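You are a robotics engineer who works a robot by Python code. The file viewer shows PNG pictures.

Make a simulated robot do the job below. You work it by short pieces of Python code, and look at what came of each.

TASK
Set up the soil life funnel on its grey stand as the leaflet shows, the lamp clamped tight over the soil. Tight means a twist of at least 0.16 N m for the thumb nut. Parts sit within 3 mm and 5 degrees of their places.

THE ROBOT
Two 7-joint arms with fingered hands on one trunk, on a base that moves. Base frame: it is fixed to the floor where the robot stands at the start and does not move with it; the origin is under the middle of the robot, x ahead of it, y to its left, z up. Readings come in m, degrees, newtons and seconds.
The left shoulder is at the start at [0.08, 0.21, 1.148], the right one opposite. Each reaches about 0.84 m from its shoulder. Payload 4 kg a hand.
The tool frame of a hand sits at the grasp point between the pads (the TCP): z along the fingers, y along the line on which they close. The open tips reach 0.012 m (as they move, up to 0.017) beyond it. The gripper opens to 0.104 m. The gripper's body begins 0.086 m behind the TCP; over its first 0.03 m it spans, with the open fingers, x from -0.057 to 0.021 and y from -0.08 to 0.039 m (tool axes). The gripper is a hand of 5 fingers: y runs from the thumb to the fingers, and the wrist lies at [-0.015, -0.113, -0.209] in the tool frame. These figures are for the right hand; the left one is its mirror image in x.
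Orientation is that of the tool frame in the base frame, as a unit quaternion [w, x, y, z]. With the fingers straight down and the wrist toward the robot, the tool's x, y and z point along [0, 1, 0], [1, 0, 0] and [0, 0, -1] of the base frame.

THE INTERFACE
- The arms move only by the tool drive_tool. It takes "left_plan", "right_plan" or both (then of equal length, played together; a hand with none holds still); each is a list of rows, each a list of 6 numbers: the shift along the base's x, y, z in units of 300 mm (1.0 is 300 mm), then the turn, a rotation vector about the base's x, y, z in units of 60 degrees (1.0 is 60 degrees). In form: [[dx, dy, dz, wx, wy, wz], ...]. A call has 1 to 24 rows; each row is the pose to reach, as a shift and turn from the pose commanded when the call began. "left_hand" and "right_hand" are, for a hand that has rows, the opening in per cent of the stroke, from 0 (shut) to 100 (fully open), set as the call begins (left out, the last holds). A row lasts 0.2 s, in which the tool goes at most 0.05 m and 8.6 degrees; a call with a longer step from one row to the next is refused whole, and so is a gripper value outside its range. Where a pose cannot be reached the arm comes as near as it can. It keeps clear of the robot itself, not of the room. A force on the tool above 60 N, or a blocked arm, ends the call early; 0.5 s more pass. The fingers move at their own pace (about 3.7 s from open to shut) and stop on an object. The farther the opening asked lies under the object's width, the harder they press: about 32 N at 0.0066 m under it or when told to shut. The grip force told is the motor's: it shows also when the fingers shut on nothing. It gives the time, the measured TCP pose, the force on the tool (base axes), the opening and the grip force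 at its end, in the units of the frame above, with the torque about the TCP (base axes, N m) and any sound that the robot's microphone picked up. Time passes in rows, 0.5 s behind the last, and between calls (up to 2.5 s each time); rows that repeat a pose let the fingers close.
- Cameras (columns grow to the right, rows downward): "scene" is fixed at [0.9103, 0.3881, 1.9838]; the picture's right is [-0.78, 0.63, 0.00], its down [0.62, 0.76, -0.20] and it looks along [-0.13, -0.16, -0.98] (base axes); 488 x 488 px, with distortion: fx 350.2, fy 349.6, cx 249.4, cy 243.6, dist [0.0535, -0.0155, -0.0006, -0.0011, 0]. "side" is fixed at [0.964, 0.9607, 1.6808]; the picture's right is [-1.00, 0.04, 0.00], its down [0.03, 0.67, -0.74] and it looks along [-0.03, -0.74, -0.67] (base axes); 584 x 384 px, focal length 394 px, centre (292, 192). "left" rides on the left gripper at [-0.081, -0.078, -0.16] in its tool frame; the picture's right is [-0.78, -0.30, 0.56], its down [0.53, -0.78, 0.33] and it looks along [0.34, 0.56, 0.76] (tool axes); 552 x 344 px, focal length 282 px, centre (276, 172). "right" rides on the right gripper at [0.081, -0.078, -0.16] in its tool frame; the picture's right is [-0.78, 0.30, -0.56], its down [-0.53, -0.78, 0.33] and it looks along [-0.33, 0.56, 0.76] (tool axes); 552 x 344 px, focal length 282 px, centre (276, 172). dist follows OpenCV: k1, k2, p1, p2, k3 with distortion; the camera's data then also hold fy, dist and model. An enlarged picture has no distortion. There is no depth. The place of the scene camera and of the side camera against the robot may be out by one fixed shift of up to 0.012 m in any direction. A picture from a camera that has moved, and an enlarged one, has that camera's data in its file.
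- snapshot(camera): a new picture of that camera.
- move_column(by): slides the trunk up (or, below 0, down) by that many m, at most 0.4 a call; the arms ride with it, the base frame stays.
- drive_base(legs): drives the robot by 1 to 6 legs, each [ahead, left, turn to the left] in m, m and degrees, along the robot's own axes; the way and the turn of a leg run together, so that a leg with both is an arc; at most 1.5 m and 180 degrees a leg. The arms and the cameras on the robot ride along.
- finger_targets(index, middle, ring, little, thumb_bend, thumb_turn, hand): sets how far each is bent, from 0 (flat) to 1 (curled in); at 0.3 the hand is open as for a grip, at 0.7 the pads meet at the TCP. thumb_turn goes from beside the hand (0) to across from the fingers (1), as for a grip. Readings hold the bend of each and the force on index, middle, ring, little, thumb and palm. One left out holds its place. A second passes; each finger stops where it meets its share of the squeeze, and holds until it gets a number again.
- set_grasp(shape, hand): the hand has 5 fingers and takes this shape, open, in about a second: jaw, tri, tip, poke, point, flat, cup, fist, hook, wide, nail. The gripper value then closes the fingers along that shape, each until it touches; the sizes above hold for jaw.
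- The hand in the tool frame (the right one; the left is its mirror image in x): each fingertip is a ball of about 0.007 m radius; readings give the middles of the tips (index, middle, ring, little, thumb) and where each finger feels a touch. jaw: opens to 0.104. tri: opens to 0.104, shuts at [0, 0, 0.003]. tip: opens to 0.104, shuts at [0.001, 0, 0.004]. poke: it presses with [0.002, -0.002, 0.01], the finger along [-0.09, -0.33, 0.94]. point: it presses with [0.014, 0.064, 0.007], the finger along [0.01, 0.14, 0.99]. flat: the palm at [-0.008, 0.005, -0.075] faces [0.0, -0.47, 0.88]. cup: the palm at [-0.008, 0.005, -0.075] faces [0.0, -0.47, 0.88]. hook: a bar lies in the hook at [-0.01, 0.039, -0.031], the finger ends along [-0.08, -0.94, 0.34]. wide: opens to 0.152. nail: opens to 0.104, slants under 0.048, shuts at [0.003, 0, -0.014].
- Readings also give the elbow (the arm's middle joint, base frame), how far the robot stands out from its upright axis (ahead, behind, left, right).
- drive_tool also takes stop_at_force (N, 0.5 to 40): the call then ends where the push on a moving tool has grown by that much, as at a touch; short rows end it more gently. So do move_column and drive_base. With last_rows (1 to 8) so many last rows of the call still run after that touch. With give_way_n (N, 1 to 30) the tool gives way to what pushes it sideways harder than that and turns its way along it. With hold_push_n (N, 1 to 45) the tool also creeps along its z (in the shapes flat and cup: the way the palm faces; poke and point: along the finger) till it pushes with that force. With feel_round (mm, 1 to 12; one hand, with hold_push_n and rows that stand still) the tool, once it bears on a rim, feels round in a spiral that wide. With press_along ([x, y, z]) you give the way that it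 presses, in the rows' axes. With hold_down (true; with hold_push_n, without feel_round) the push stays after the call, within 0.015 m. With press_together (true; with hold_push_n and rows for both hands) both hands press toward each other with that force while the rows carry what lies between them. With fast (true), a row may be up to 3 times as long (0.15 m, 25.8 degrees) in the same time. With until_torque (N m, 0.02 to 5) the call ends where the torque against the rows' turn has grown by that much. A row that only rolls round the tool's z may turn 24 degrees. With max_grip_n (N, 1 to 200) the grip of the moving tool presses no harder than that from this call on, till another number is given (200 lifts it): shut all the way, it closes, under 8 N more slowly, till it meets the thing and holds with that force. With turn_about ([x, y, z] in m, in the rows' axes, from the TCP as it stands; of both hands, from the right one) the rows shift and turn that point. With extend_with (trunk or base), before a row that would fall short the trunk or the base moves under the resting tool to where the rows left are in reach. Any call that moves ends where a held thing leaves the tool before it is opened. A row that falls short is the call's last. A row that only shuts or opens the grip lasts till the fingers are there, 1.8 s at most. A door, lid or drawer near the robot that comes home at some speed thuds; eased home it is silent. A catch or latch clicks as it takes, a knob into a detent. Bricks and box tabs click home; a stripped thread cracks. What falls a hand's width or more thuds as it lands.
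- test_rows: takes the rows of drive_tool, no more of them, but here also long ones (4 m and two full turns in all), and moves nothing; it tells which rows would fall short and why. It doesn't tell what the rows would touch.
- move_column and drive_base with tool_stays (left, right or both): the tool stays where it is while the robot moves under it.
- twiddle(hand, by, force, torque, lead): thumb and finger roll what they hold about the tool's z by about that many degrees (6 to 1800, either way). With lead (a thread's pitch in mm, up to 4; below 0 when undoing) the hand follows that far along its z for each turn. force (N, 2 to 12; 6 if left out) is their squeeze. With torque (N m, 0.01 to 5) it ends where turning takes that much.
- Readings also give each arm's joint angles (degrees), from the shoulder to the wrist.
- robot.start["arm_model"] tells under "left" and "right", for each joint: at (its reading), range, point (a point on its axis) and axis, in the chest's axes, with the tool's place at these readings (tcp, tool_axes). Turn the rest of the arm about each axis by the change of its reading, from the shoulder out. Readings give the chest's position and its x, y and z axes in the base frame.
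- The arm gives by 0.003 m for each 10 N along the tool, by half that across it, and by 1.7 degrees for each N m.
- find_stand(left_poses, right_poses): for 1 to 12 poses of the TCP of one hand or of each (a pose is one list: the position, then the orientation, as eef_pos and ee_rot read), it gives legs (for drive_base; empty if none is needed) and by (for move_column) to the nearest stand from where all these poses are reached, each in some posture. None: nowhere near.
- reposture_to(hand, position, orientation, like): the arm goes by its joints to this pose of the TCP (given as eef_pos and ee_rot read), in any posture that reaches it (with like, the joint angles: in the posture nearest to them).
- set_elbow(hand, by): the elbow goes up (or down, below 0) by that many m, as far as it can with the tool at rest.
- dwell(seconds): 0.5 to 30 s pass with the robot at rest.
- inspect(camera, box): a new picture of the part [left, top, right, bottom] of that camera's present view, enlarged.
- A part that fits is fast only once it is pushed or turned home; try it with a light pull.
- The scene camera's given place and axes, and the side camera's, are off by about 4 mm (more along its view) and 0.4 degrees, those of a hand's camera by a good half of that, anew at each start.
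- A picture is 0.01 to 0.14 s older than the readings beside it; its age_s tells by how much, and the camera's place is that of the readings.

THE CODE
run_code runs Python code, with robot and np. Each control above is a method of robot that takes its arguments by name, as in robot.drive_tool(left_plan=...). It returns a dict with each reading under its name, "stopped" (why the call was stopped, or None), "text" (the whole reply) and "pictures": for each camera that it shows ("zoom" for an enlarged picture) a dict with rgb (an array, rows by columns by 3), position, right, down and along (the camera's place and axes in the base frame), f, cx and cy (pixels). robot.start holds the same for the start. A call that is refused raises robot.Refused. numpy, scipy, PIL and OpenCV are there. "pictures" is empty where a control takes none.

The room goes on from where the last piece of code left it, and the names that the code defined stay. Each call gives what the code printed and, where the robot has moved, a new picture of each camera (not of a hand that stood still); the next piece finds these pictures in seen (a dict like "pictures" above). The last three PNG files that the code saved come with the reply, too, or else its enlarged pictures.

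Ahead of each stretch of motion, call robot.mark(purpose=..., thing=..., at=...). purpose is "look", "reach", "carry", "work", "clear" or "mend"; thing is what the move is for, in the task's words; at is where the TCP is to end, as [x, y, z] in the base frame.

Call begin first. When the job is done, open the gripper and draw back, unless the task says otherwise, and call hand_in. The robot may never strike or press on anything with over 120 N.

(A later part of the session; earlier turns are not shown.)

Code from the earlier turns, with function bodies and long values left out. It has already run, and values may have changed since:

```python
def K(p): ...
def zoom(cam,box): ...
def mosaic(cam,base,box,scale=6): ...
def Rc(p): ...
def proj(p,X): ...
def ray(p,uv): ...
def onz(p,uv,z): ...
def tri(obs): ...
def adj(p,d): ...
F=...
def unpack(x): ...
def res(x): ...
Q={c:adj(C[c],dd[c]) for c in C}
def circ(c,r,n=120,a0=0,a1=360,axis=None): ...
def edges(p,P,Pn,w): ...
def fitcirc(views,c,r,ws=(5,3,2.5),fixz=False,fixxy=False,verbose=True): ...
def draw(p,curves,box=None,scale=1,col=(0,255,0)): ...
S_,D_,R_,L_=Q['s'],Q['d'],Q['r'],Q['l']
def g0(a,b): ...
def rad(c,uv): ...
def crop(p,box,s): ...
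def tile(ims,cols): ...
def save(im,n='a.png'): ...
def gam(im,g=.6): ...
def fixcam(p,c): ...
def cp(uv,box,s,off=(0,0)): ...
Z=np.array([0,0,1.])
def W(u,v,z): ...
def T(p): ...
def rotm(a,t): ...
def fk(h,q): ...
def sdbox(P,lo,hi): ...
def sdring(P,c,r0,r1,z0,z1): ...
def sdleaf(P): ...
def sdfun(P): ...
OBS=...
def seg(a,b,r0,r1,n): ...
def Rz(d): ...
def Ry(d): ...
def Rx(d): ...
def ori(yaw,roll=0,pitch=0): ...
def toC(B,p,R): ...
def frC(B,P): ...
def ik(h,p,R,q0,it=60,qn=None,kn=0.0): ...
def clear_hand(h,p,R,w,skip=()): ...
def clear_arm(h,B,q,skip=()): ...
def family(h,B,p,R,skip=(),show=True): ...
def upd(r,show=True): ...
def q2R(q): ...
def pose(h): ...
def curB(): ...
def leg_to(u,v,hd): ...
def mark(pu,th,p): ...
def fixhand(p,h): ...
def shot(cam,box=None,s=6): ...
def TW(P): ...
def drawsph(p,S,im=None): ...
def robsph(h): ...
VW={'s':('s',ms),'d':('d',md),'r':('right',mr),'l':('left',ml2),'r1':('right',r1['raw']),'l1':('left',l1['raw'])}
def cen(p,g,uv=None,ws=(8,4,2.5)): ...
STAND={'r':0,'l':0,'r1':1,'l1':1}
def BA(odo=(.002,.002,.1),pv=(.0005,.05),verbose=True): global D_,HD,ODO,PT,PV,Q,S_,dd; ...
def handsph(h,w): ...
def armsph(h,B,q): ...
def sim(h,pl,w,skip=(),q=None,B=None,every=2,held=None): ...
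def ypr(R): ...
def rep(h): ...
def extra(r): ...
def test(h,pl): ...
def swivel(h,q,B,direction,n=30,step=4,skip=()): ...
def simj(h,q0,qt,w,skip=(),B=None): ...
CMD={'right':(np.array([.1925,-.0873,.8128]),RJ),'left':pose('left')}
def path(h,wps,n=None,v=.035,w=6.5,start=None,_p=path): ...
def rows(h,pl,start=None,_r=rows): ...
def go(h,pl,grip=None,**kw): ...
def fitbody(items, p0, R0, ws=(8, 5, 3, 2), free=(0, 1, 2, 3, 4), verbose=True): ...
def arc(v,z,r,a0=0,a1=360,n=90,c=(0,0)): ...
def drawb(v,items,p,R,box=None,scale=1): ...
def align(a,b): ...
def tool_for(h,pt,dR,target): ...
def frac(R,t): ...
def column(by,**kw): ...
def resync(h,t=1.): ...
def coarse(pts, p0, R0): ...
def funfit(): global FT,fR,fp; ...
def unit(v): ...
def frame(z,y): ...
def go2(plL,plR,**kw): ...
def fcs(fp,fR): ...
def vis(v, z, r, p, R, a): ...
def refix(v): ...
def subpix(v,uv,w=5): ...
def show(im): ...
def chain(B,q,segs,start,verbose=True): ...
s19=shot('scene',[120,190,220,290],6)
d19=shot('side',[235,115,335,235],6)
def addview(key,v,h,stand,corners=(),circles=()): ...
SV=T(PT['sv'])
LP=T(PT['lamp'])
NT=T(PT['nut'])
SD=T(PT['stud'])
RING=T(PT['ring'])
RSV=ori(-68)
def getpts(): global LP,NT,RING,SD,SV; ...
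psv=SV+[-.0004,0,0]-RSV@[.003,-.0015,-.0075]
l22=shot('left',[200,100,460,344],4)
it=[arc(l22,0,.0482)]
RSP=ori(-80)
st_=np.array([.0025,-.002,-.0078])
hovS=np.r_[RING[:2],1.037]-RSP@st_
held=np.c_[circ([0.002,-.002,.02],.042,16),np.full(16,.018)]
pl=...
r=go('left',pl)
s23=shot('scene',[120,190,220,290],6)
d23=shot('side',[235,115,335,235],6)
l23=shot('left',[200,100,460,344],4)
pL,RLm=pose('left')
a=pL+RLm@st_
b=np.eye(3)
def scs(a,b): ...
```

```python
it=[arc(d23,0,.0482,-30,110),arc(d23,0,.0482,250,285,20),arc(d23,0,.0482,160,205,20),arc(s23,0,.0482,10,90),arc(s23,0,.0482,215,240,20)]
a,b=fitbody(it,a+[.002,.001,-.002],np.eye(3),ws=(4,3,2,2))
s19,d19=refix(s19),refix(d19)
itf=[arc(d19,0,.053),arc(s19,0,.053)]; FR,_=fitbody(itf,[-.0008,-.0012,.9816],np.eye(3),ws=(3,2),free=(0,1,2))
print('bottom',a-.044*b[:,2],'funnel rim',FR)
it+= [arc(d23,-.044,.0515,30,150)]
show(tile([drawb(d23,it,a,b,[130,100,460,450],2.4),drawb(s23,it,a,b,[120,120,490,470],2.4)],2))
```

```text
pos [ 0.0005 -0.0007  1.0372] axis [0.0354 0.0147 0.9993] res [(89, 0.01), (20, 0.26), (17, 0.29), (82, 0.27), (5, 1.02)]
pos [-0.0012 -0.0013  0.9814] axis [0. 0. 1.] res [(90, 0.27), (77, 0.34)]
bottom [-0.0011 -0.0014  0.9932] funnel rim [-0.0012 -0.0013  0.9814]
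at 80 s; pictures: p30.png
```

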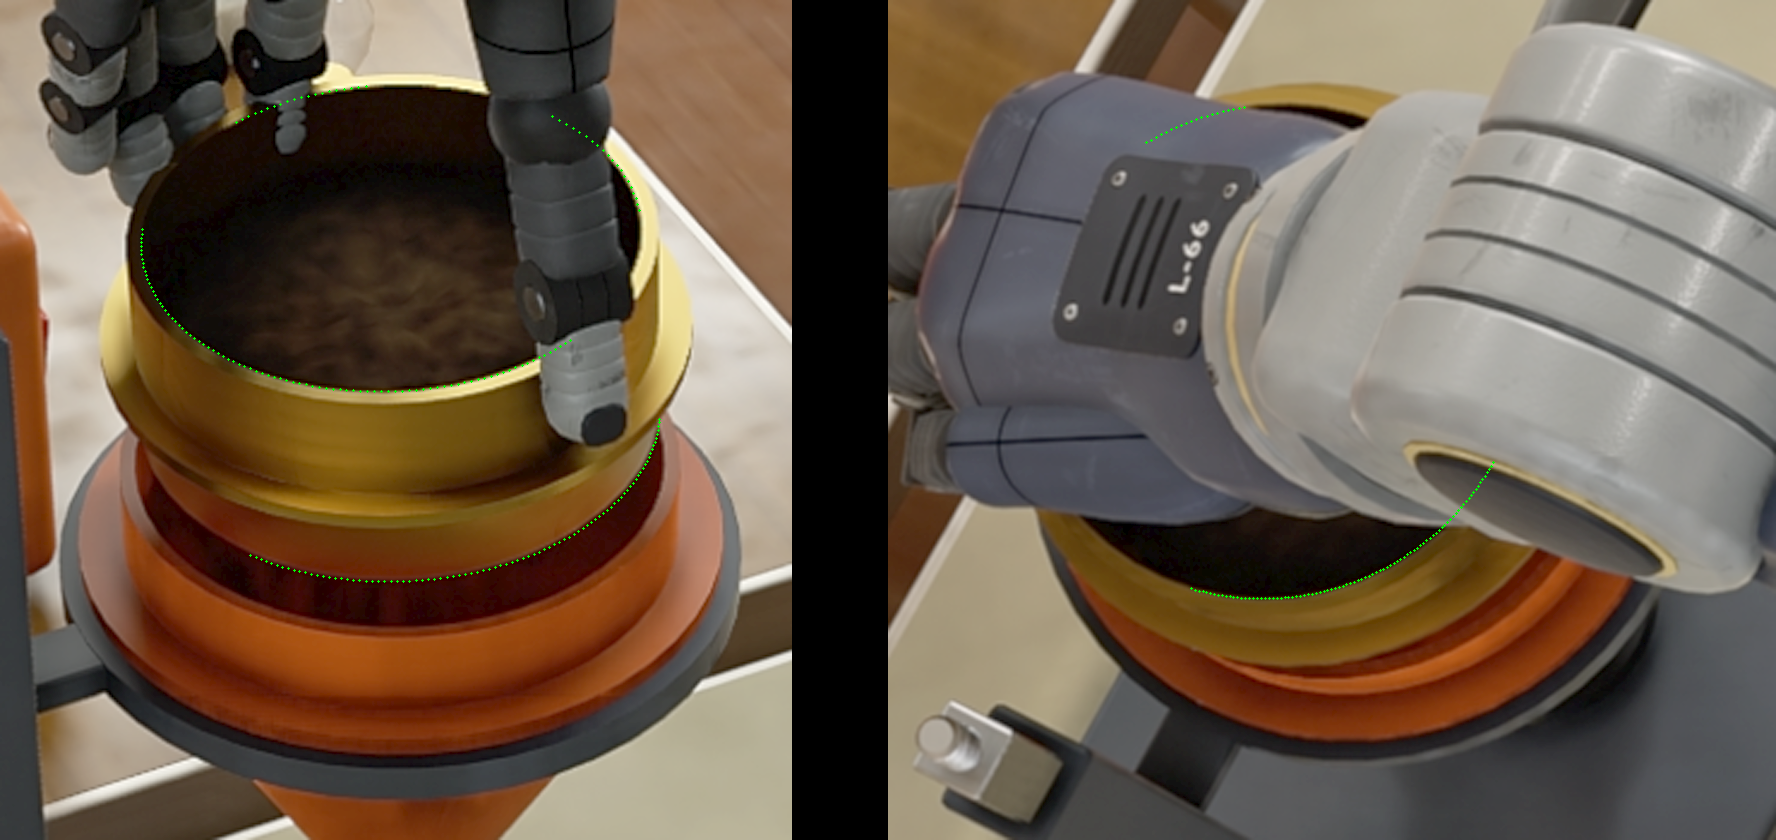

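```python
sb=a-.044*b[:,2]; dR=frac(align(b[:,2],Z),.9)
wp=[tool_for('left',sb,dR,[FR[0]+.0002,FR[1]+.0003,z]) for z in (.985,.9605)]
mark('carry','sieve with the soil',wp[-1][0])
r=go('left',path('left',wp,v=.004,w=1.5),stop_at_force=5)
s24=shot('scene',[120,190,220,290],6); d24=shot('side',[235,115,335,235],6)
dz=pose('left')[0][2]-pL[2]
it=[arc(d24,0,.0482,-30,110),arc(d24,0,.0482,225,265,20),arc(d24,0,.0482,160,185,20),arc(s24,0,.0482,10,90),arc(s24,0,.0482,185,212,20)]
a6,b6=fitbody(it,np.r_[FR[:2],a[2]+dz],np.eye(3),ws=(4,3,2,2))
show(tile([drawb(d24,it,a6,b6,[130,100,460,450],2.4),drawb(s24,it,a6,b6,[120,120,490,470],2.4)],2))
```

```text
t 83.3 stopped stopped in row 11 (left hand): the force on the tool changed by as much as was asked; the commanded pose now lies on the row's line, as far along as the tool got | left [-0.0043 -0.0033  0.9994] yaw/roll/pitch [-80.22   1.87  -0.63] F [-0.5  0.3 -0.6] M [0.07 0.01 0.01] w 0.0986 grip 14.8 [8.6, 5.0, 1.8, 0.0, 15.3, 0.0]
   q [33.7, 41.9, -85.3, 97.0, 36.8, -62.3, 6.0] elbow [-0.025  0.401  1.154] chest z 1.3773 tips [[-0.0064, 0.0516, 0.0039], [0.0111, 0.0542, 0.0037], [0.0276, 0.0489, -0.0006], [0.0431, 0.0475, -0.0136], [0.0009, -0.0586, 0.0021]]
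   > left_touch: [[-0.0058, 0.0475, -0.0014], [0.0105, 0.0487, 0.0039], [0.0254, 0.0421, -0.0001], -, [-0.0002, -0.0522, -0.0048]]
   > left joints allow a turn about the tool's z of: [170.0, -100.0]
   > stopped in row 11 (left hand): the force on the tool changed by as much as was asked; the commanded pose now lies on the row's line, as far along as the tool got
   meas-cmd [-0.0005  0.0001  0.003 ]
pos [-0.0016 -0.0005  1.0066] axis [ 0.0007 -0.0039  1.    ] res [(90, 0.01), (20, 0.03), (20, 0.26), (81, 0.24), (18, 0.87)]
at 83 s; pictures: scene, left, side, p31.png
```

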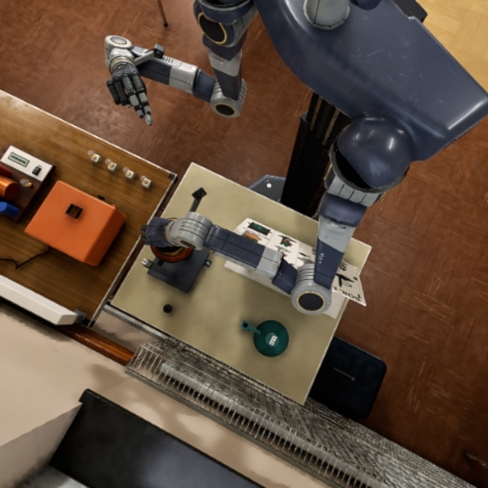

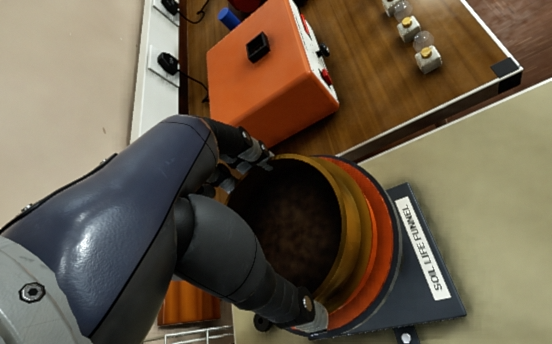

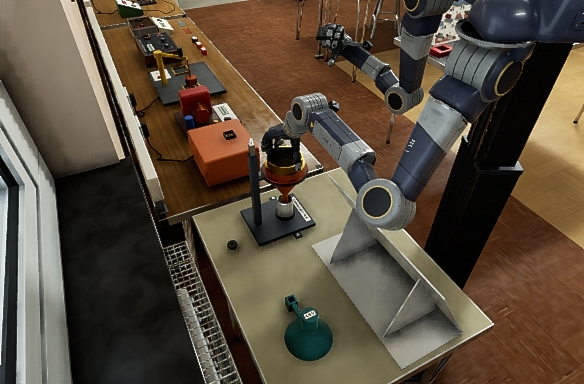

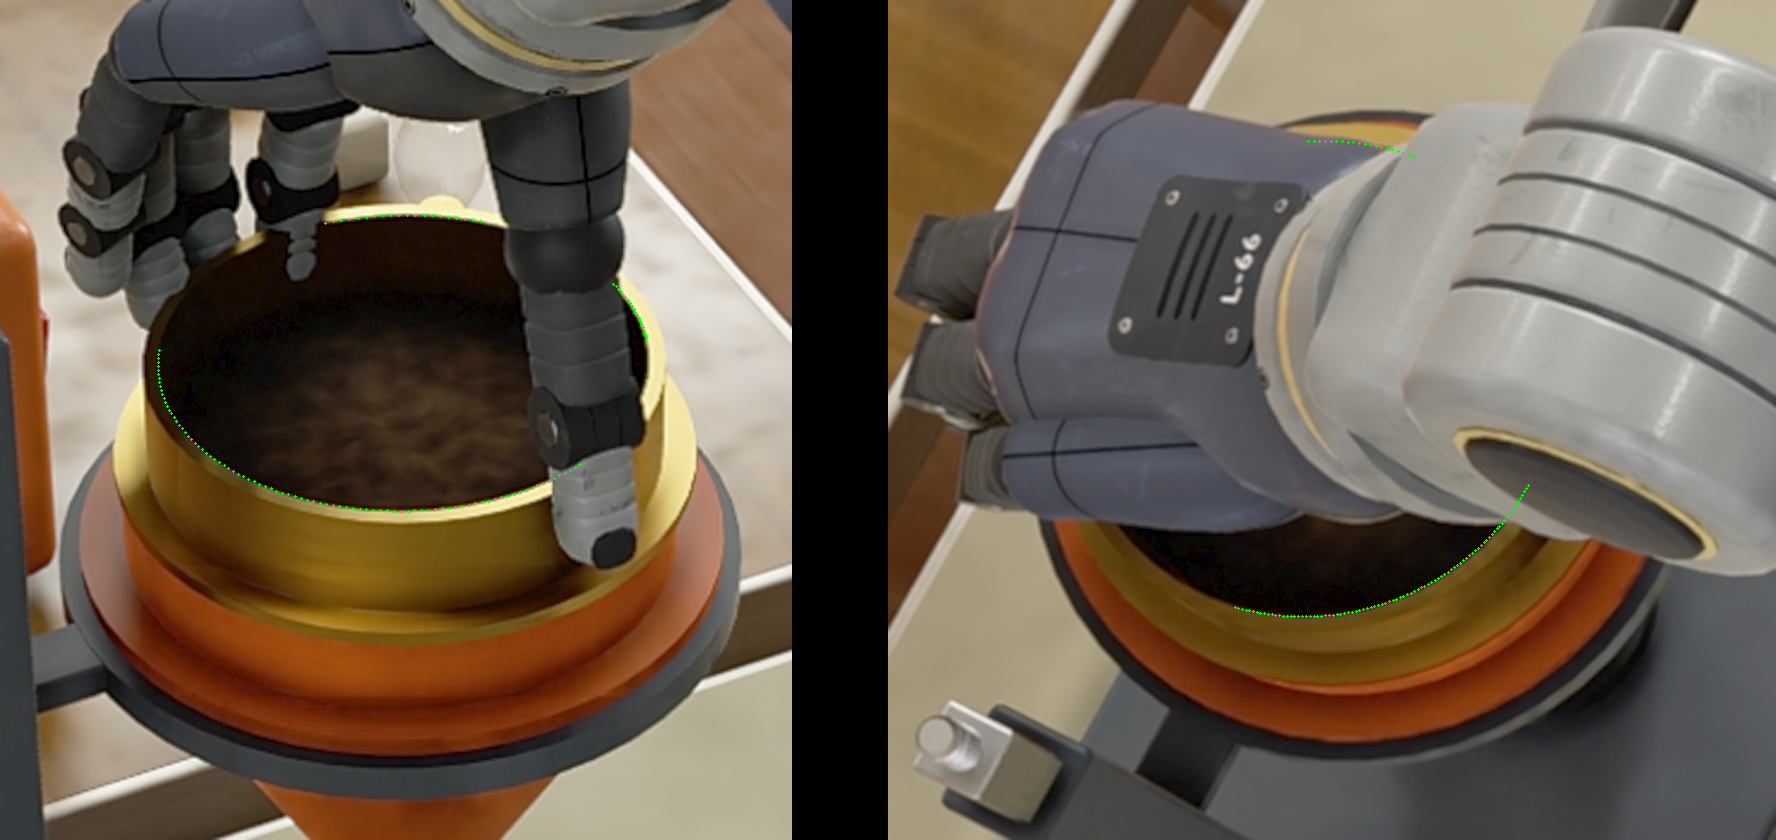

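```python
OBS['sieve']=lambda P:sdring(P,(0,0),0,.052,.98,1.007)
for yw in (-90,-100):
    RLP=ori(yw); plp=LP-RLP@[0,-.001,-.022]
    p,R=CMD['left']
    pl=path('left',[(p+[0,0,.03],R),((-.01,.06,1.09),ori(-82)),((.08,.27,1.09),ori(yw+3)),(plp+[-.005,-.01,.13],RLP),(plp+[0,0,.065],RLP)],v=.04)
    q=sim('left',pl,.125,('sieve',),every=4)
    pl2=path('left',[(plp,RLP)],start=pl[-1]); q=sim('left',pl2,.07,('lamp',),q=q,every=9)
    pl3=path('left',[(plp+[0,0,.06],RLP),((.11,.33,1.12),ori(yw+20)),((.04,.14,1.205),ori(yw+65)),((0,0,1.195),ori(yw+90)),((0,0,1.13),ori(yw+90))],start=pl2[-1]); q=sim('left',pl3,.04,('lamp',),q=q,every=4)
```

```text
0 [-0.004 -0.003  1.013] [ 32.  44. -83.  97.  39. -64.   6.] err 0.000 hand 0.023 fun2 arm 0.071 leaf [-0.02  0.4   1.16] 
4 [-0.003  0.096  1.09 ] [ 54.  47. -82. 116.  54. -76.  -4.] err 0.000 hand 0.040 stud arm 0.080 leaf [-0.04  0.48  1.17] 
8 [0.065 0.238 1.09 ] [ 82.  51. -81. 110.  77. -80. -37.] err 0.000 hand 0.125 leaf arm 0.100 leaf [-0.11  0.57  1.19] 
12 [0.115 0.361 1.022] [ 94.  50. -81.  89.  85. -84. -70.] err 0.000 hand 0.148 lamp arm 0.115 leaf [-0.15  0.58  1.18] 
16 [0.13  0.395 0.91 ] [ 91.  45. -84.  68.  83. -77. -91.] err 0.000 hand 0.056 lamp arm 0.085 leaf [-0.15  0.56  1.16] 
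0 [0.13  0.395 0.898] [ 90.  44. -84.  66.  83. -76. -92.] err 0.000 hand 0.086 leaf arm 0.079 leaf [-0.15  0.56  1.16] 
3 [0.13  0.395 0.845] [  86.   41.  -83.   55.   84.  -71. -100.] err 0.000 hand 0.074 table arm 0.057 leaf [-0.14  0.54  1.15] 
0 [0.13  0.395 0.857] [ 87.  41. -84.  58.  83. -72. -98.] err 0.000 hand 0.077 leaf arm 0.061 leaf [-0.14  0.55  1.15] 
4 [0.127 0.385 0.983] [ 96.  47. -83.  83.  82. -80. -74.] err 0.000 hand 0.133 leaf arm 0.114 leaf [-0.16  0.58  1.17] 
8 [0.112 0.337 1.111] [ 94.  55. -75. 105.  82. -83. -40.] err 0.000 hand 0.173 leaf arm 0.127 leaf [-0.14  0.6   1.2 ] 
12 [0.077 0.243 1.18 ] [ 78.  63. -71. 126.  64. -85.  18.] err 0.000 hand 0.184 leaf arm 0.140 leaf [-0.07  0.58  1.24] 
16 [0.034 0.121 1.205] [  36.   75.  -72.  123.   47. -109.   76.] err 0.000 hand 0.142 stud arm 0.225 leaf [0.06 0.42 1.3 ] 
20 [0.    0.    1.196] [   4.   86.  -81.   97.   52. -115.  109.] err 0.000 hand 0.109 stud arm 0.279 leaf [0.05 0.26 1.36] 
23 [0.   0.   1.13] [   4.   79.  -89.   96.   46. -109.  113.] err 0.000 hand 0.060 stud arm 0.247 leaf [0.05 0.27 1.32] 
0 [-0.004 -0.003  1.013] [ 32.  44. -83.  97.  39. -64.   6.] err 0.000 hand 0.023 fun2 arm 0.071 leaf [-0.02  0.4   1.16] 
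4 [-0.003  0.096  1.09 ] [ 54.  48. -82. 115.  56. -76.  -6.] err 0.000 hand 0.041 stud arm 0.082 leaf [-0.04  0.48  1.17] 
8 [0.065 0.238 1.09 ] [ 80.  53. -80. 107.  83. -83. -46.] err 0.000 hand 0.120 leaf arm 0.104 leaf [-0.09  0.56  1.19] 
12 [0.115 0.361 1.022] [ 89.  53. -80.  85.  88. -88. -79.] err 0.000 hand 0.142 leaf arm 0.114 leaf [-0.13  0.58  1.19] 
16 [0.13  0.395 0.91 ] [ 86.  47. -83.  64.  86. -81. -99.] err 0.000 hand 0.056 lamp arm 0.094 leaf [-0.13  0.56  1.17] 
0 [0.13  0.395 0.898] [  85.   46.  -83.   62.   85.  -80. -101.] err 0.000 hand 0.101 leaf arm 0.088 leaf [-0.13  0.56  1.17] 
3 [0.13  0.395 0.845] [  80.   43.  -82.   50.   86.  -75. -109.] err 0.000 hand 0.074 table arm 0.068 leaf [-0.12  0.54  1.16] 
0 [0.13  0.395 0.857] [  82.   44.  -83.   53.   86.  -76. -107.] err 0.000 hand 0.086 table arm 0.072 leaf [-0.12  0.54  1.16] 
4 [0.127 0.385 0.983] [ 92.  50. -81.  79.  86. -84. -83.] err 0.000 hand 0.141 leaf arm 0.110 leaf [-0.14  0.58  1.18] 
8 [0.112 0.337 1.111] [ 91.  57. -74. 101.  88. -86. -50.] err 0.000 hand 0.177 leaf arm 0.128 leaf [-0.13  0.6   1.21] 
12 [0.077 0.243 1.18 ] [ 79.  64. -71. 122.  72. -82.   5.] err 0.000 hand 0.187 leaf arm 0.145 leaf [-0.07  0.59  1.24] 
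16 [0.034 0.121 1.205] [  41.   76.  -72.  124.   51. -100.   66.] err 0.000 hand 0.140 stud arm 0.228 leaf [0.05 0.45 1.3 ] 
20 [0.    0.    1.196] [   6.   80.  -76.  101.   44. -114.   96.] err 0.000 hand 0.108 stud arm 0.247 leaf [0.05 0.28 1.32] 
23 [0.   0.   1.13] [   8.   73.  -84.  100.   37. -108.  100.] err 0.000 hand 0.060 stud arm 0.214 leaf [0.05 0.29 1.29]
at 83 s; pictures: none, as the robot has not moved
```

```python
yw=-102; RLP=ori(yw); plp=LP-RLP@[0,-.001,-.022]
p,R=CMD['left']
mark('clear','sieve with the soil',(-.01,.03,1.07))
pl=path('left',[(p+[0,0,.03],R),((-.012,.05,1.09),ori(-82)),((.08,.27,1.09),ori(yw+3)),(plp+[-.005,-.01,.13],RLP),(plp+[0,0,.065],RLP)],v=.04)
r=go('left',[CMD['left']]*2,grip=82)
mark('reach','lamp',plp)
r=go('left',pl)
r=upd(robot.set_grasp(shape='tri',hand='left'),False); rep('left'); extra(r)
l25=shot('left',[200,60,460,344],4); s25=shot('scene',[120,190,220,290],6); d25=shot('side',[235,115,335,235],6)
it=[arc(d25,0,.0482),arc(s25,0,.0482)]; a6,b6=fitbody(it,a6,np.eye(3),ws=(4,3,2,2))
show(gam(draw(l25,[circ(PT['lamp'],.02,60),circ(PT['lamp']-[0,0,.104],.06,90),PT['sock']])))
```

```text
t 85.4 stopped None | left [-0.0055 -0.0013  0.9982] yaw/roll/pitch [-80.22   1.95  -0.48] F [-0.3 -0.6 -0.9] M [ 0.01 -0.03 -0.03] w 0.1242 grip 0.1 [0.0, 0.0, 0.0, 0.1, 0.1, 0.1]
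   q [34.1, 41.7, -85.5, 97.2, 36.6, -62.1, 5.8] elbow [-0.025  0.405  1.152] chest z 1.3774 tips [[-0.0059, 0.0689, -0.0031], [0.0107, 0.0689, -0.0017], [0.0285, 0.0693, -0.0054], [0.043, 0.0639, -0.023], [0.0, -0.07, -0.0042]]
   > left_mean force: [-0.05, 0.1, -0.01]
   > right_mean force: [0.13, -0.03, 0.08]
   > left joints allow a turn about the tool's z of: [170.0, -100.0]
   meas-cmd [-0.0012  0.0021 -0.0012]
t 89.3 stopped None | left [0.128  0.3961 0.9076] yaw/roll/pitch [-101.8     0.09    0.24] F [ 0.4  0.4 -0.5] M [-0.01  0.05  0.01] w 0.1242 grip 0.0 [0.0, 0.0, 0.0, 0.0, 0.0, 0.1]
   q [87.4, 46.4, -83.0, 64.6, 85.0, -82.4, -101.0] elbow [-0.129  0.561  1.164] chest z 1.3785 tips [[-0.0059, 0.0689, -0.0031], [0.0107, 0.0689, -0.0017], [0.0285, 0.0693, -0.0054], [0.043, 0.0639, -0.023], [0.0, -0.07, -0.0042]]
   > left joints allow a turn about the tool's z of: [100.0, -150.0]
   meas-cmd [-0.0016  0.0007 -0.0021]
t 90.2 stopped None | left [0.1277 0.3975 0.9094] yaw/roll/pitch [-101.8     0.09    0.24] F [ 0.2 -0.2 -0.5] M [-0.01  0.02  0.02] w 0.1009 grip 0.0 [0.0, 0.0, 0.0, 0.0, 0.1, 0.0]
   q [87.4, 46.4, -83.0, 64.8, 85.0, -82.4, -100.8] elbow [-0.128  0.564  1.169] chest z 1.3785 tips [[-0.0084, 0.0582, 0.0035], [0.0082, 0.059, 0.0041], [0.0265, -0.0067, -0.0521], [0.0373, -0.0091, -0.0574], [0.0, -0.0599, 0.0023]]
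pos [-0.0017  0.0001  1.0067] axis [-0.0019 -0.0067  1.    ] res [(90, 0.22), (90, 0.01)]
at 90 s; pictures: scene, left, side, p32.png
```

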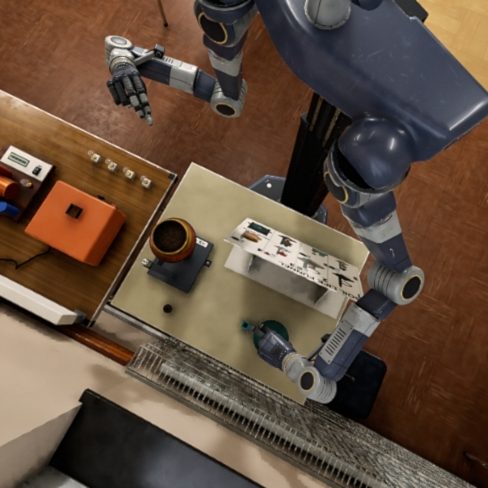

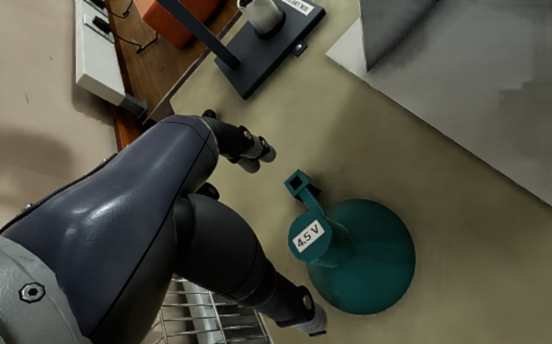

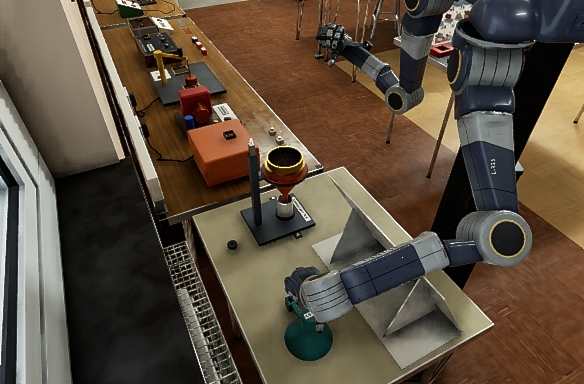

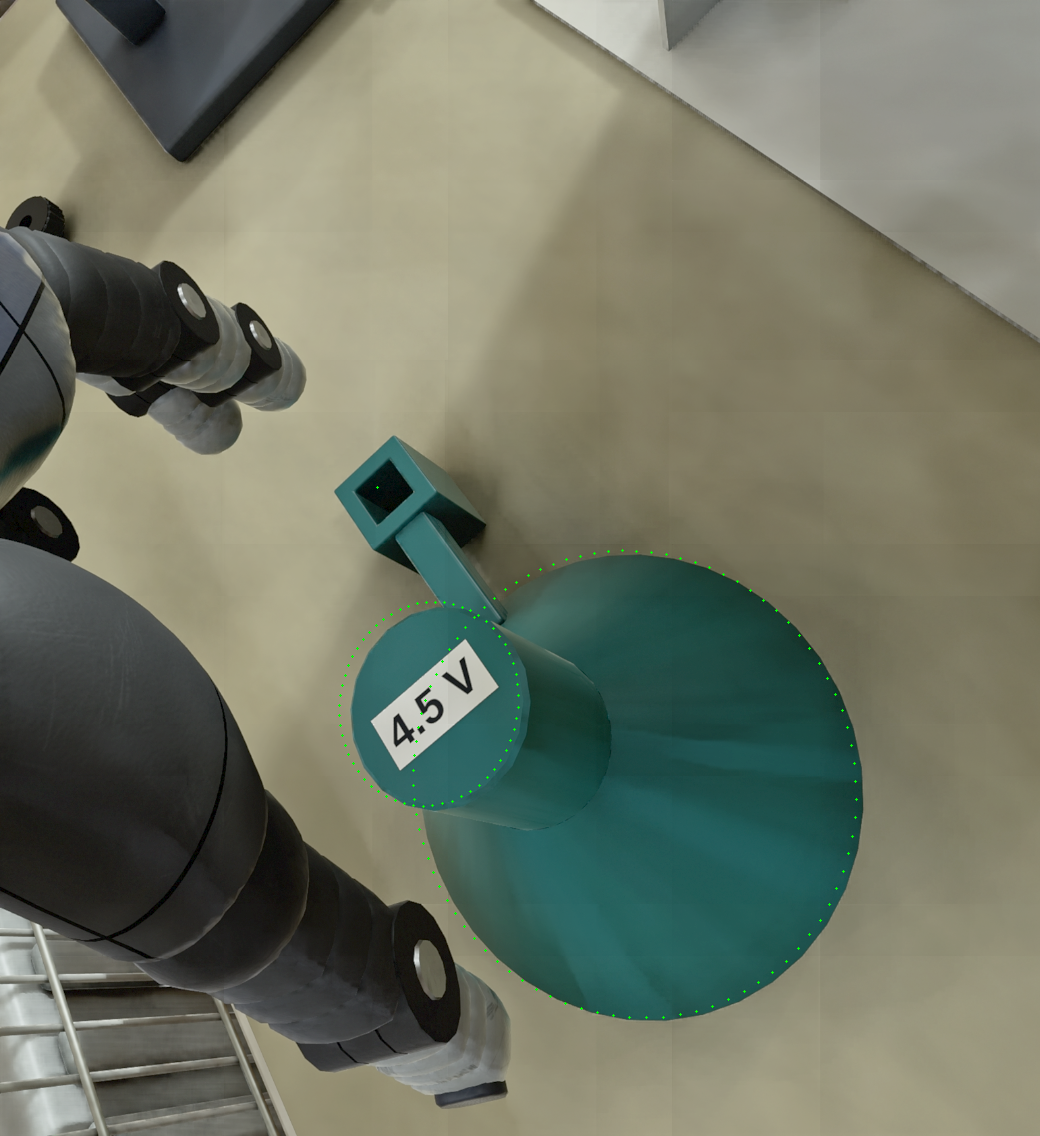

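```python
def diag(c):
    c=[np.r_[x,1.] for x in c]; x=np.cross(np.cross(c[0],c[2]),np.cross(c[1],c[3])); return tuple(x[:2]/x[2])
lab=[subpix(l25,uv) for uv in [(371,721),(466,640),(498,686),(400,770)]]
hol=[subpix(l25,uv,4) for uv in [(356,491),(390,459),(414,491),(378,525)]]
outc=[(334,491),(394,435),(436,489),(374,550)]
VW['l25']=('left',l25['raw']); STAND['l25']=2; F['lamp']['l25']=diag(lab); F['sock']['l25']=diag(hol)
BA(odo=(.001,.001,.05),pv=(.0007,.06)); getpts(); l25=refix(l25); v=Q['l25']
SK=T(PT['sock']); print('lamp',LP,'sock',SK,SK-LP,'direct',T(onz(l25,diag(lab),LP[2])))
HO=np.array([T(onz(v,uv,SK[2])) for uv in hol]); OU=np.array([T(onz(v,uv,SK[2])) for uv in outc]); LB=np.array([T(onz(v,uv,LP[2])) for uv in lab])
print(HO-SK,OU-SK,LB-LP,sep='\n')
# bottom corner of the socket, junction of neck and shade
print([ (z,proj(v,TW(np.r_[OU[2,:2],z])).round(1)) for z in (.763,.765,.767)])
print(fitcirc([(v,150,290)],PT['lamp']-[0,0,.04],.02,ws=(8,4,2),fixxy=True))
for n,d_,s_ in [('stud',(264,56),(717,226)),('ten1',(243,232),(794,328)),('ten2',(355,198),(848,220)),('ten3',(196,168),(682,275)),('sh1',(257,465),(872,373)),('sh2',(367,435),(928,265))]:
    print(n,T(tri([(D_,cp(d_,[360,70],4)),(S_,cp(s_,[220,580],4,(560,0)))])[0]))
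print(T(PT['scrL'])-T(PT['scrR']),SD-RING)
```

```text
cost 53.57061963085605 odo [[-0.0006 -0.0001  0.0517]
 [ 0.0006  0.0002 -0.012 ]]
s [-0.0048  0.0001 -0.0091] [-0.2053 -0.1546 -0.3651]
d [-0.0017  0.002   0.0009] [-0.1953  0.0871 -0.1267]
right [0.0012 0.0021 0.0026] [ 0.3043 -0.0041  0.1536]
left [ 0.0006 -0.0002  0.0021] [-0.2513 -0.2051 -0.0068]
r [-0.     -0.0003 -0.0005] [-0.0567  0.018   0.0154]
l [0.     0.0002 0.    ] [ 0.0467 -0.0353 -0.0483]
r1 [0.     0.0003 0.0007] [ 0.0022  0.024  -0.0651]
l1 [-0.0007 -0.0001  0.0001] [-0.0026  0.0181  0.0252]
r2 [0.0001 0.0006 0.0004] [ 0.0341 -0.0069 -0.0018]
r8 [ 0.0005  0.0001 -0.0004] [0.0056 0.011  0.0321]
l17 [-0.0001 -0.0009 -0.0001] [-0.0481  0.006   0.0232]
l19 [-0.0001  0.     -0.0001] [-0.0059  0.0168  0.0011]
l20 [-0.0004  0.0001 -0.0003] [-0.0022  0.0397  0.0216]
l21 [ 0.0006  0.0003 -0.0003] [ 0.0263  0.0081 -0.0069]
l25 [ 0.0001 -0.0003  0.0005] [-0.03   -0.008  -0.0132]
spout [-0.2088  0.0088  0.9182] 0.8
stud [ 0.0949 -0.0013  1.0949] 0.7
nut [0.1968 0.0427 0.7784] 1.1
lamp [0.1306 0.3969 0.8661] 0.8
ring [-0.0001 -0.0008  0.9593] 0.3
jar [ 0.1929 -0.0858  0.8262] 0.6
sv [0.1543 0.182  0.8062] 0.9
lamp [0.1306 0.3969 0.8661] sock [0.1299 0.3013 0.795 ] [-0.0007 -0.0957 -0.0711] direct [0.1297 0.3977 0.8661]
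[[ 0.0072 -0.007   0.    ]
 [-0.0075 -0.0072  0.    ]
 [-0.0074  0.0077  0.    ]
 [ 0.0073  0.0075  0.    ]]
[[ 0.0124 -0.0123  0.    ]
 [-0.0131 -0.012   0.    ]
 [-0.0132  0.0125  0.    ]
 [ 0.0125  0.0134  0.    ]]
[[ 0.0131 -0.0063  0.    ]
 [-0.0132 -0.0061  0.    ]
 [-0.0131  0.0061  0.    ]
 [ 0.0131  0.0058  0.    ]]
[(0.763, array([484.5, 521.3])), (0.765, array([481.7, 519.4])), (0.767, array([478.8, 517.5]))]
c [0.8978 0.4841 0.8222] dia 0.0407 med res 0.39 100
[0.8978 0.4841 0.8222 0.0204]
stud [ 0.095  -0.001   1.0953]
ten1 [0.1012 0.006  1.0784]
ten2 [0.0882 0.0055 1.0785]
ten3 [ 0.1014 -0.0077  1.0784]
sh1 [0.1019 0.0057 1.0469]
sh2 [0.0885 0.0051 1.0461]
[0.0008 0.1841 0.0002] [ 0.095  -0.0005  0.1357]
at 90 s; pictures: none, as the robot has not moved
```

```python
resync('left',.8)
plp=LP+[-.0004,.0004,0]-RLP@[0,-.0015,-.022]
mark('reach','lamp',plp)
r=go('left',path('left',[(plp,RLP)],v=.018),grip=60)
print(pose('left')[0]-plp)
if r['stopped'] is None and np.linalg.norm((pose('left')[0]-plp)[:2])<.0015:
    r=go('left',[CMD['left']]*4,grip=0,max_grip_n=18)
l26=shot('left',[200,60,460,344],4); show(gam(draw(l26,[circ(PT['lamp'],.02,60),circ(PT['lamp']-[0,0,.104],.06,90),PT['sock']])))
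```

```text
t 92.2 stopped None | left [0.1305 0.3961 0.8434] yaw/roll/pitch [-101.8     0.09    0.24] F [ 0.5  0.2 -0.8] M [ 0.02  0.   -0.01] w 0.0604 grip 0.0 [0.0, 0.0, 0.0, 0.1, 0.1, 0.1]
   q [80.7, 42.6, -80.9, 50.8, 84.4, -76.9, -110.3] elbow [-0.112  0.539  1.155] chest z 1.3785 tips [[-0.0084, 0.0369, 0.004], [0.0085, 0.0389, 0.0043], [0.0248, -0.0067, -0.0546], [0.0356, -0.0077, -0.0613], [-0.0008, -0.0388, 0.0037]]
   > left joints allow a turn about the tool's z of: [90.0, -150.0]
   meas-cmd [ 0.0007  0.0002 -0.0007]
[ 0.0007  0.0002 -0.0007]
t 94.7 stopped None | left [0.1309 0.3951 0.8455] yaw/roll/pitch [-101.8     0.09    0.24] F [-0.3  0.8 -0.7] M [ 0.04 -0.02  0.01] w 0.0322 grip 13.3 [5.6, 4.2, 0.0, 0.0, 10.5, 0.1]
   q [80.8, 42.7, -81.0, 51.1, 84.3, -77.0, -110.1] elbow [-0.112  0.539  1.155] chest z 1.3785 tips [[-0.0094, 0.0221, 0.0038], [0.0102, 0.0207, 0.0032], [0.0244, -0.0067, -0.0637], [0.0362, -0.0064, -0.069], [0.0003, -0.0273, 0.0034]]
   > left_mean force: [0.27, -0.05, 0.08]
   > left_touch: [[-0.0078, 0.0167, 0.0046], [0.0067, 0.0161, 0.0029], -, -, [-0.0004, -0.0215, 0.0027]]
   > right_mean force: [-0.05, 0.0, -0.03]
   > left joints allow a turn about the tool's z of: [90.0, -150.0]
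   meas-cmd [ 0.001  -0.0008  0.0014]
at 95 s; pictures: scene, left, side, p33.png
```

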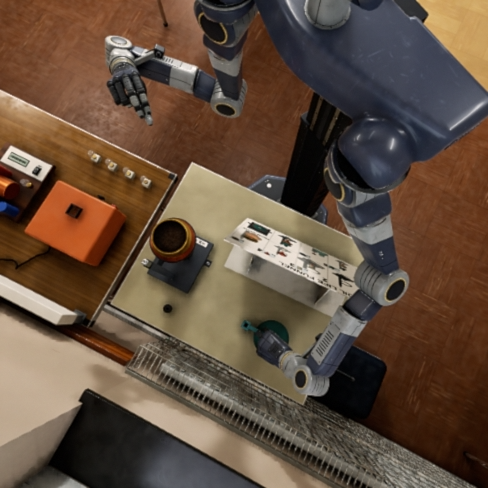

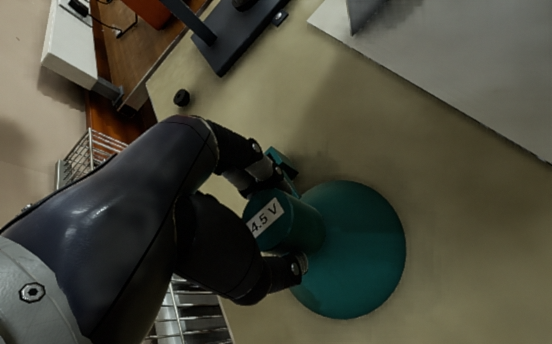

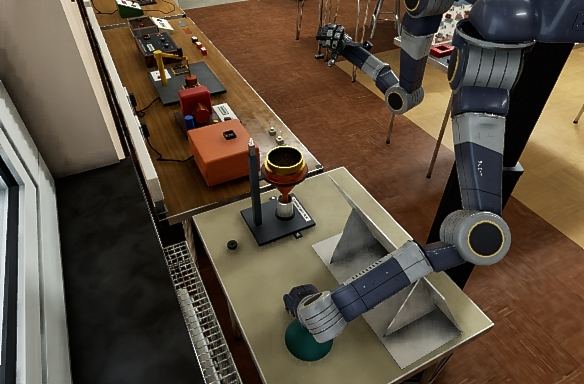

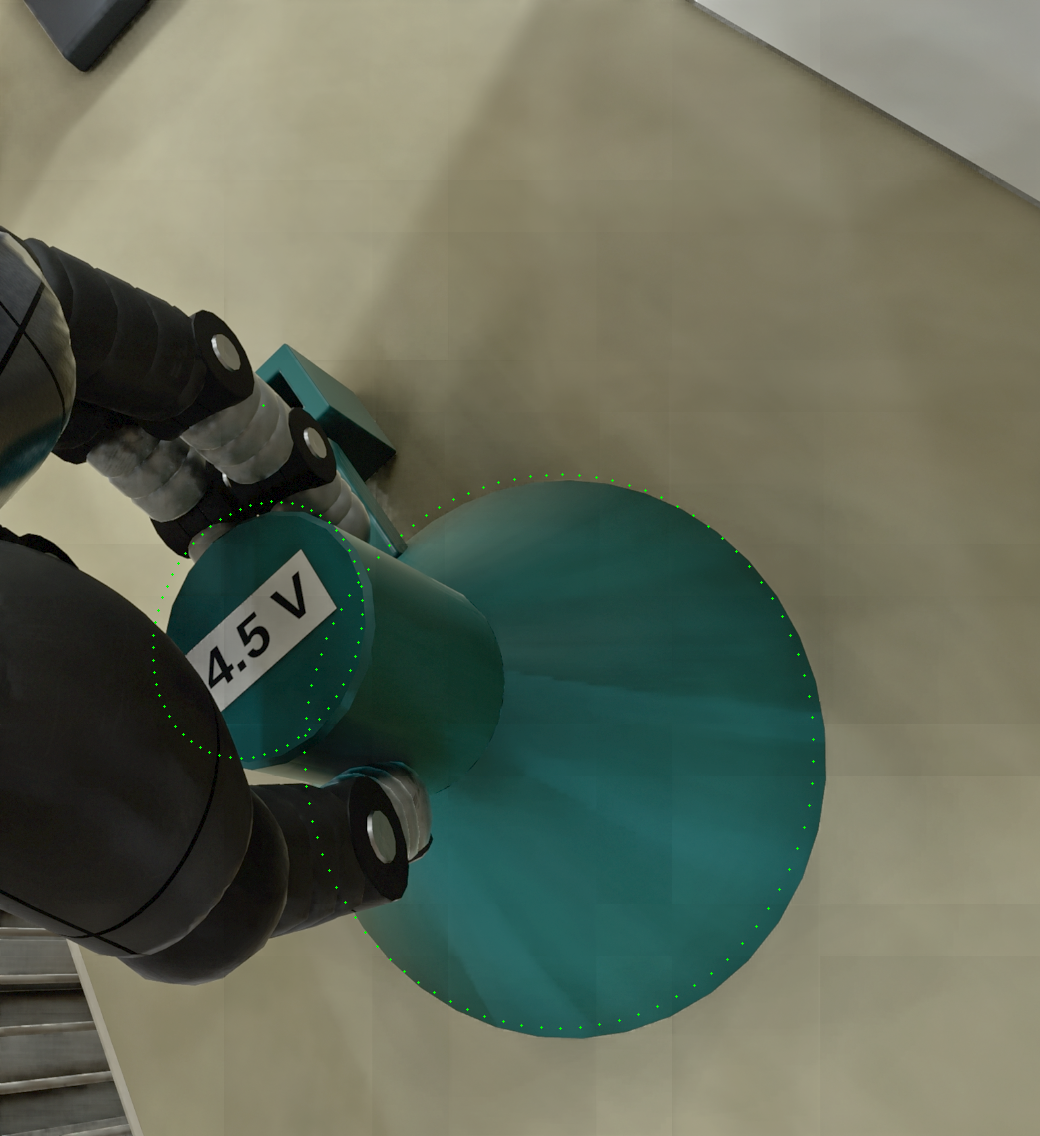

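```python
RLH=ori(yw+90.3); lt=np.array([0,-.003,-.0206]); hovL=np.r_[RING[:2],1.215]-RLH@lt
pl=path('left',[(plp+[0,0,.06],RLP),((.11,.33,1.12),ori(yw+20)),((.04,.14,1.208),ori(yw+63)),((.004,.02,1.206),ori(yw+87)),(hovL,RLH)],v=.035,w=6.5)
sk=Rz(-90)@[.0953,0,0]
held=np.vstack([np.c_[circ([0,0,.075],.052,16),np.full(16,.01)],[np.r_[RLP.T@(sk+[0,0,-.068]),.022]]])
q=sim('left',pl,.04,('lamp',),held=held,every=4)
mark('carry','lamp',hovL-[0,0,.065])
r=go('left',pl)
l27=shot('left',[200,60,460,344],4); s27=shot('scene',[100,190,200,300],6); d27=shot('side',[220,70,330,190],6)
def sq(cx,z,h,n=10):
    t=np.linspace(-h,h,n,endpoint=False); return np.vstack([np.c_[cx+t,np.full(n,-h),np.full(n,z)],np.c_[np.full(n,cx+h),t,np.full(n,z)],np.c_[cx-t,np.full(n,h),np.full(n,z)],np.c_[np.full(n,cx-h),-t,np.full(n,z)]])
def lcs(p,R): return [TW(P@R.T+p) for P in (circ([0,0,0],.02,40),circ([0,0,-.104],.06,90),sq(.0953,-.071,.0128),sq(.0953,-.071,.0073,5),sq(.0953,-.104,.0128))]
pL,RLm=pose('left'); a=pL+RLm@lt; b=np.eye(3)
show(tile([gam(draw(d27,lcs(a,b),None,1.4)),gam(draw(s27,lcs(a,b),None,1.5))],2))
```

```text
0 [0.13  0.396 0.856] [  80.   44.  -81.   52.   85.  -78. -109.] err 0.000 hand 0.086 table arm 0.073 leaf [-0.12  0.54  1.16] held 0.006 table
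4 [0.127 0.386 0.981] [ 90.  49. -80.  78.  85. -86. -85.] err 0.000 hand 0.142 leaf arm 0.106 leaf [-0.14  0.57  1.18] held 0.127 gusset
8 [0.113 0.339 1.107] [ 90.  55. -72.  99.  87. -88. -53.] err 0.000 hand 0.177 leaf arm 0.122 leaf [-0.13  0.59  1.2 ] held 0.107 leaf
12 [0.078 0.244 1.181] [ 79.  62. -69. 121.  73. -84.   0.] err 0.000 hand 0.189 leaf arm 0.137 leaf [-0.07  0.58  1.23] held 0.106 leaf
16 [0.034 0.122 1.208] [ 43.  74. -71. 124.  52. -99.  61.] err 0.000 hand 0.143 stud arm 0.219 leaf [0.05 0.46 1.29] held 0.070 stud
20 [0.003 0.008 1.201] [   8.   79.  -74.  103.   44. -114.   93.] err 0.000 hand 0.111 stud arm 0.245 leaf [0.06 0.29 1.32] held 0.016 stud
21 [ 0.003 -0.001  1.194] [   7.   79.  -75.  100.   43. -114.   94.] err 0.000 hand 0.105 stud arm 0.242 leaf [0.05 0.28 1.32] held 0.009 stud
t 99.6 stopped None | left [ 0.0047 -0.0043  1.1931] yaw/roll/pitch [-11.86   0.29   0.36] F [ 0.  -0.4 -2.1] M [ 0.01  0.04 -0.01] w 0.0314 grip 17.8 [9.2, 7.9, 0.1, 0.1, 16.1, 0.0]
   q [8.2, 95.1, -89.0, 101.3, 59.4, -101.9, 105.7] elbow [0.066 0.279 1.404] chest z 1.3784 tips [[-0.0094, 0.0221, 0.0038], [0.008, 0.0199, 0.0028], [0.0249, -0.0044, -0.0652], [0.0366, -0.0068, -0.0703], [-0.0009, -0.026, 0.0031]]
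   > left_touch: [[-0.008, 0.0186, 0.0041], [0.0053, 0.0163, 0.003], -, -, [-0.0024, -0.0213, 0.0026]]
   > left joints allow a turn about the tool's z of: [240.0, -90.0]
   meas-cmd [ 0.0018 -0.0029 -0.0013]
at 100 s; pictures: scene, left, side, p34.png
```

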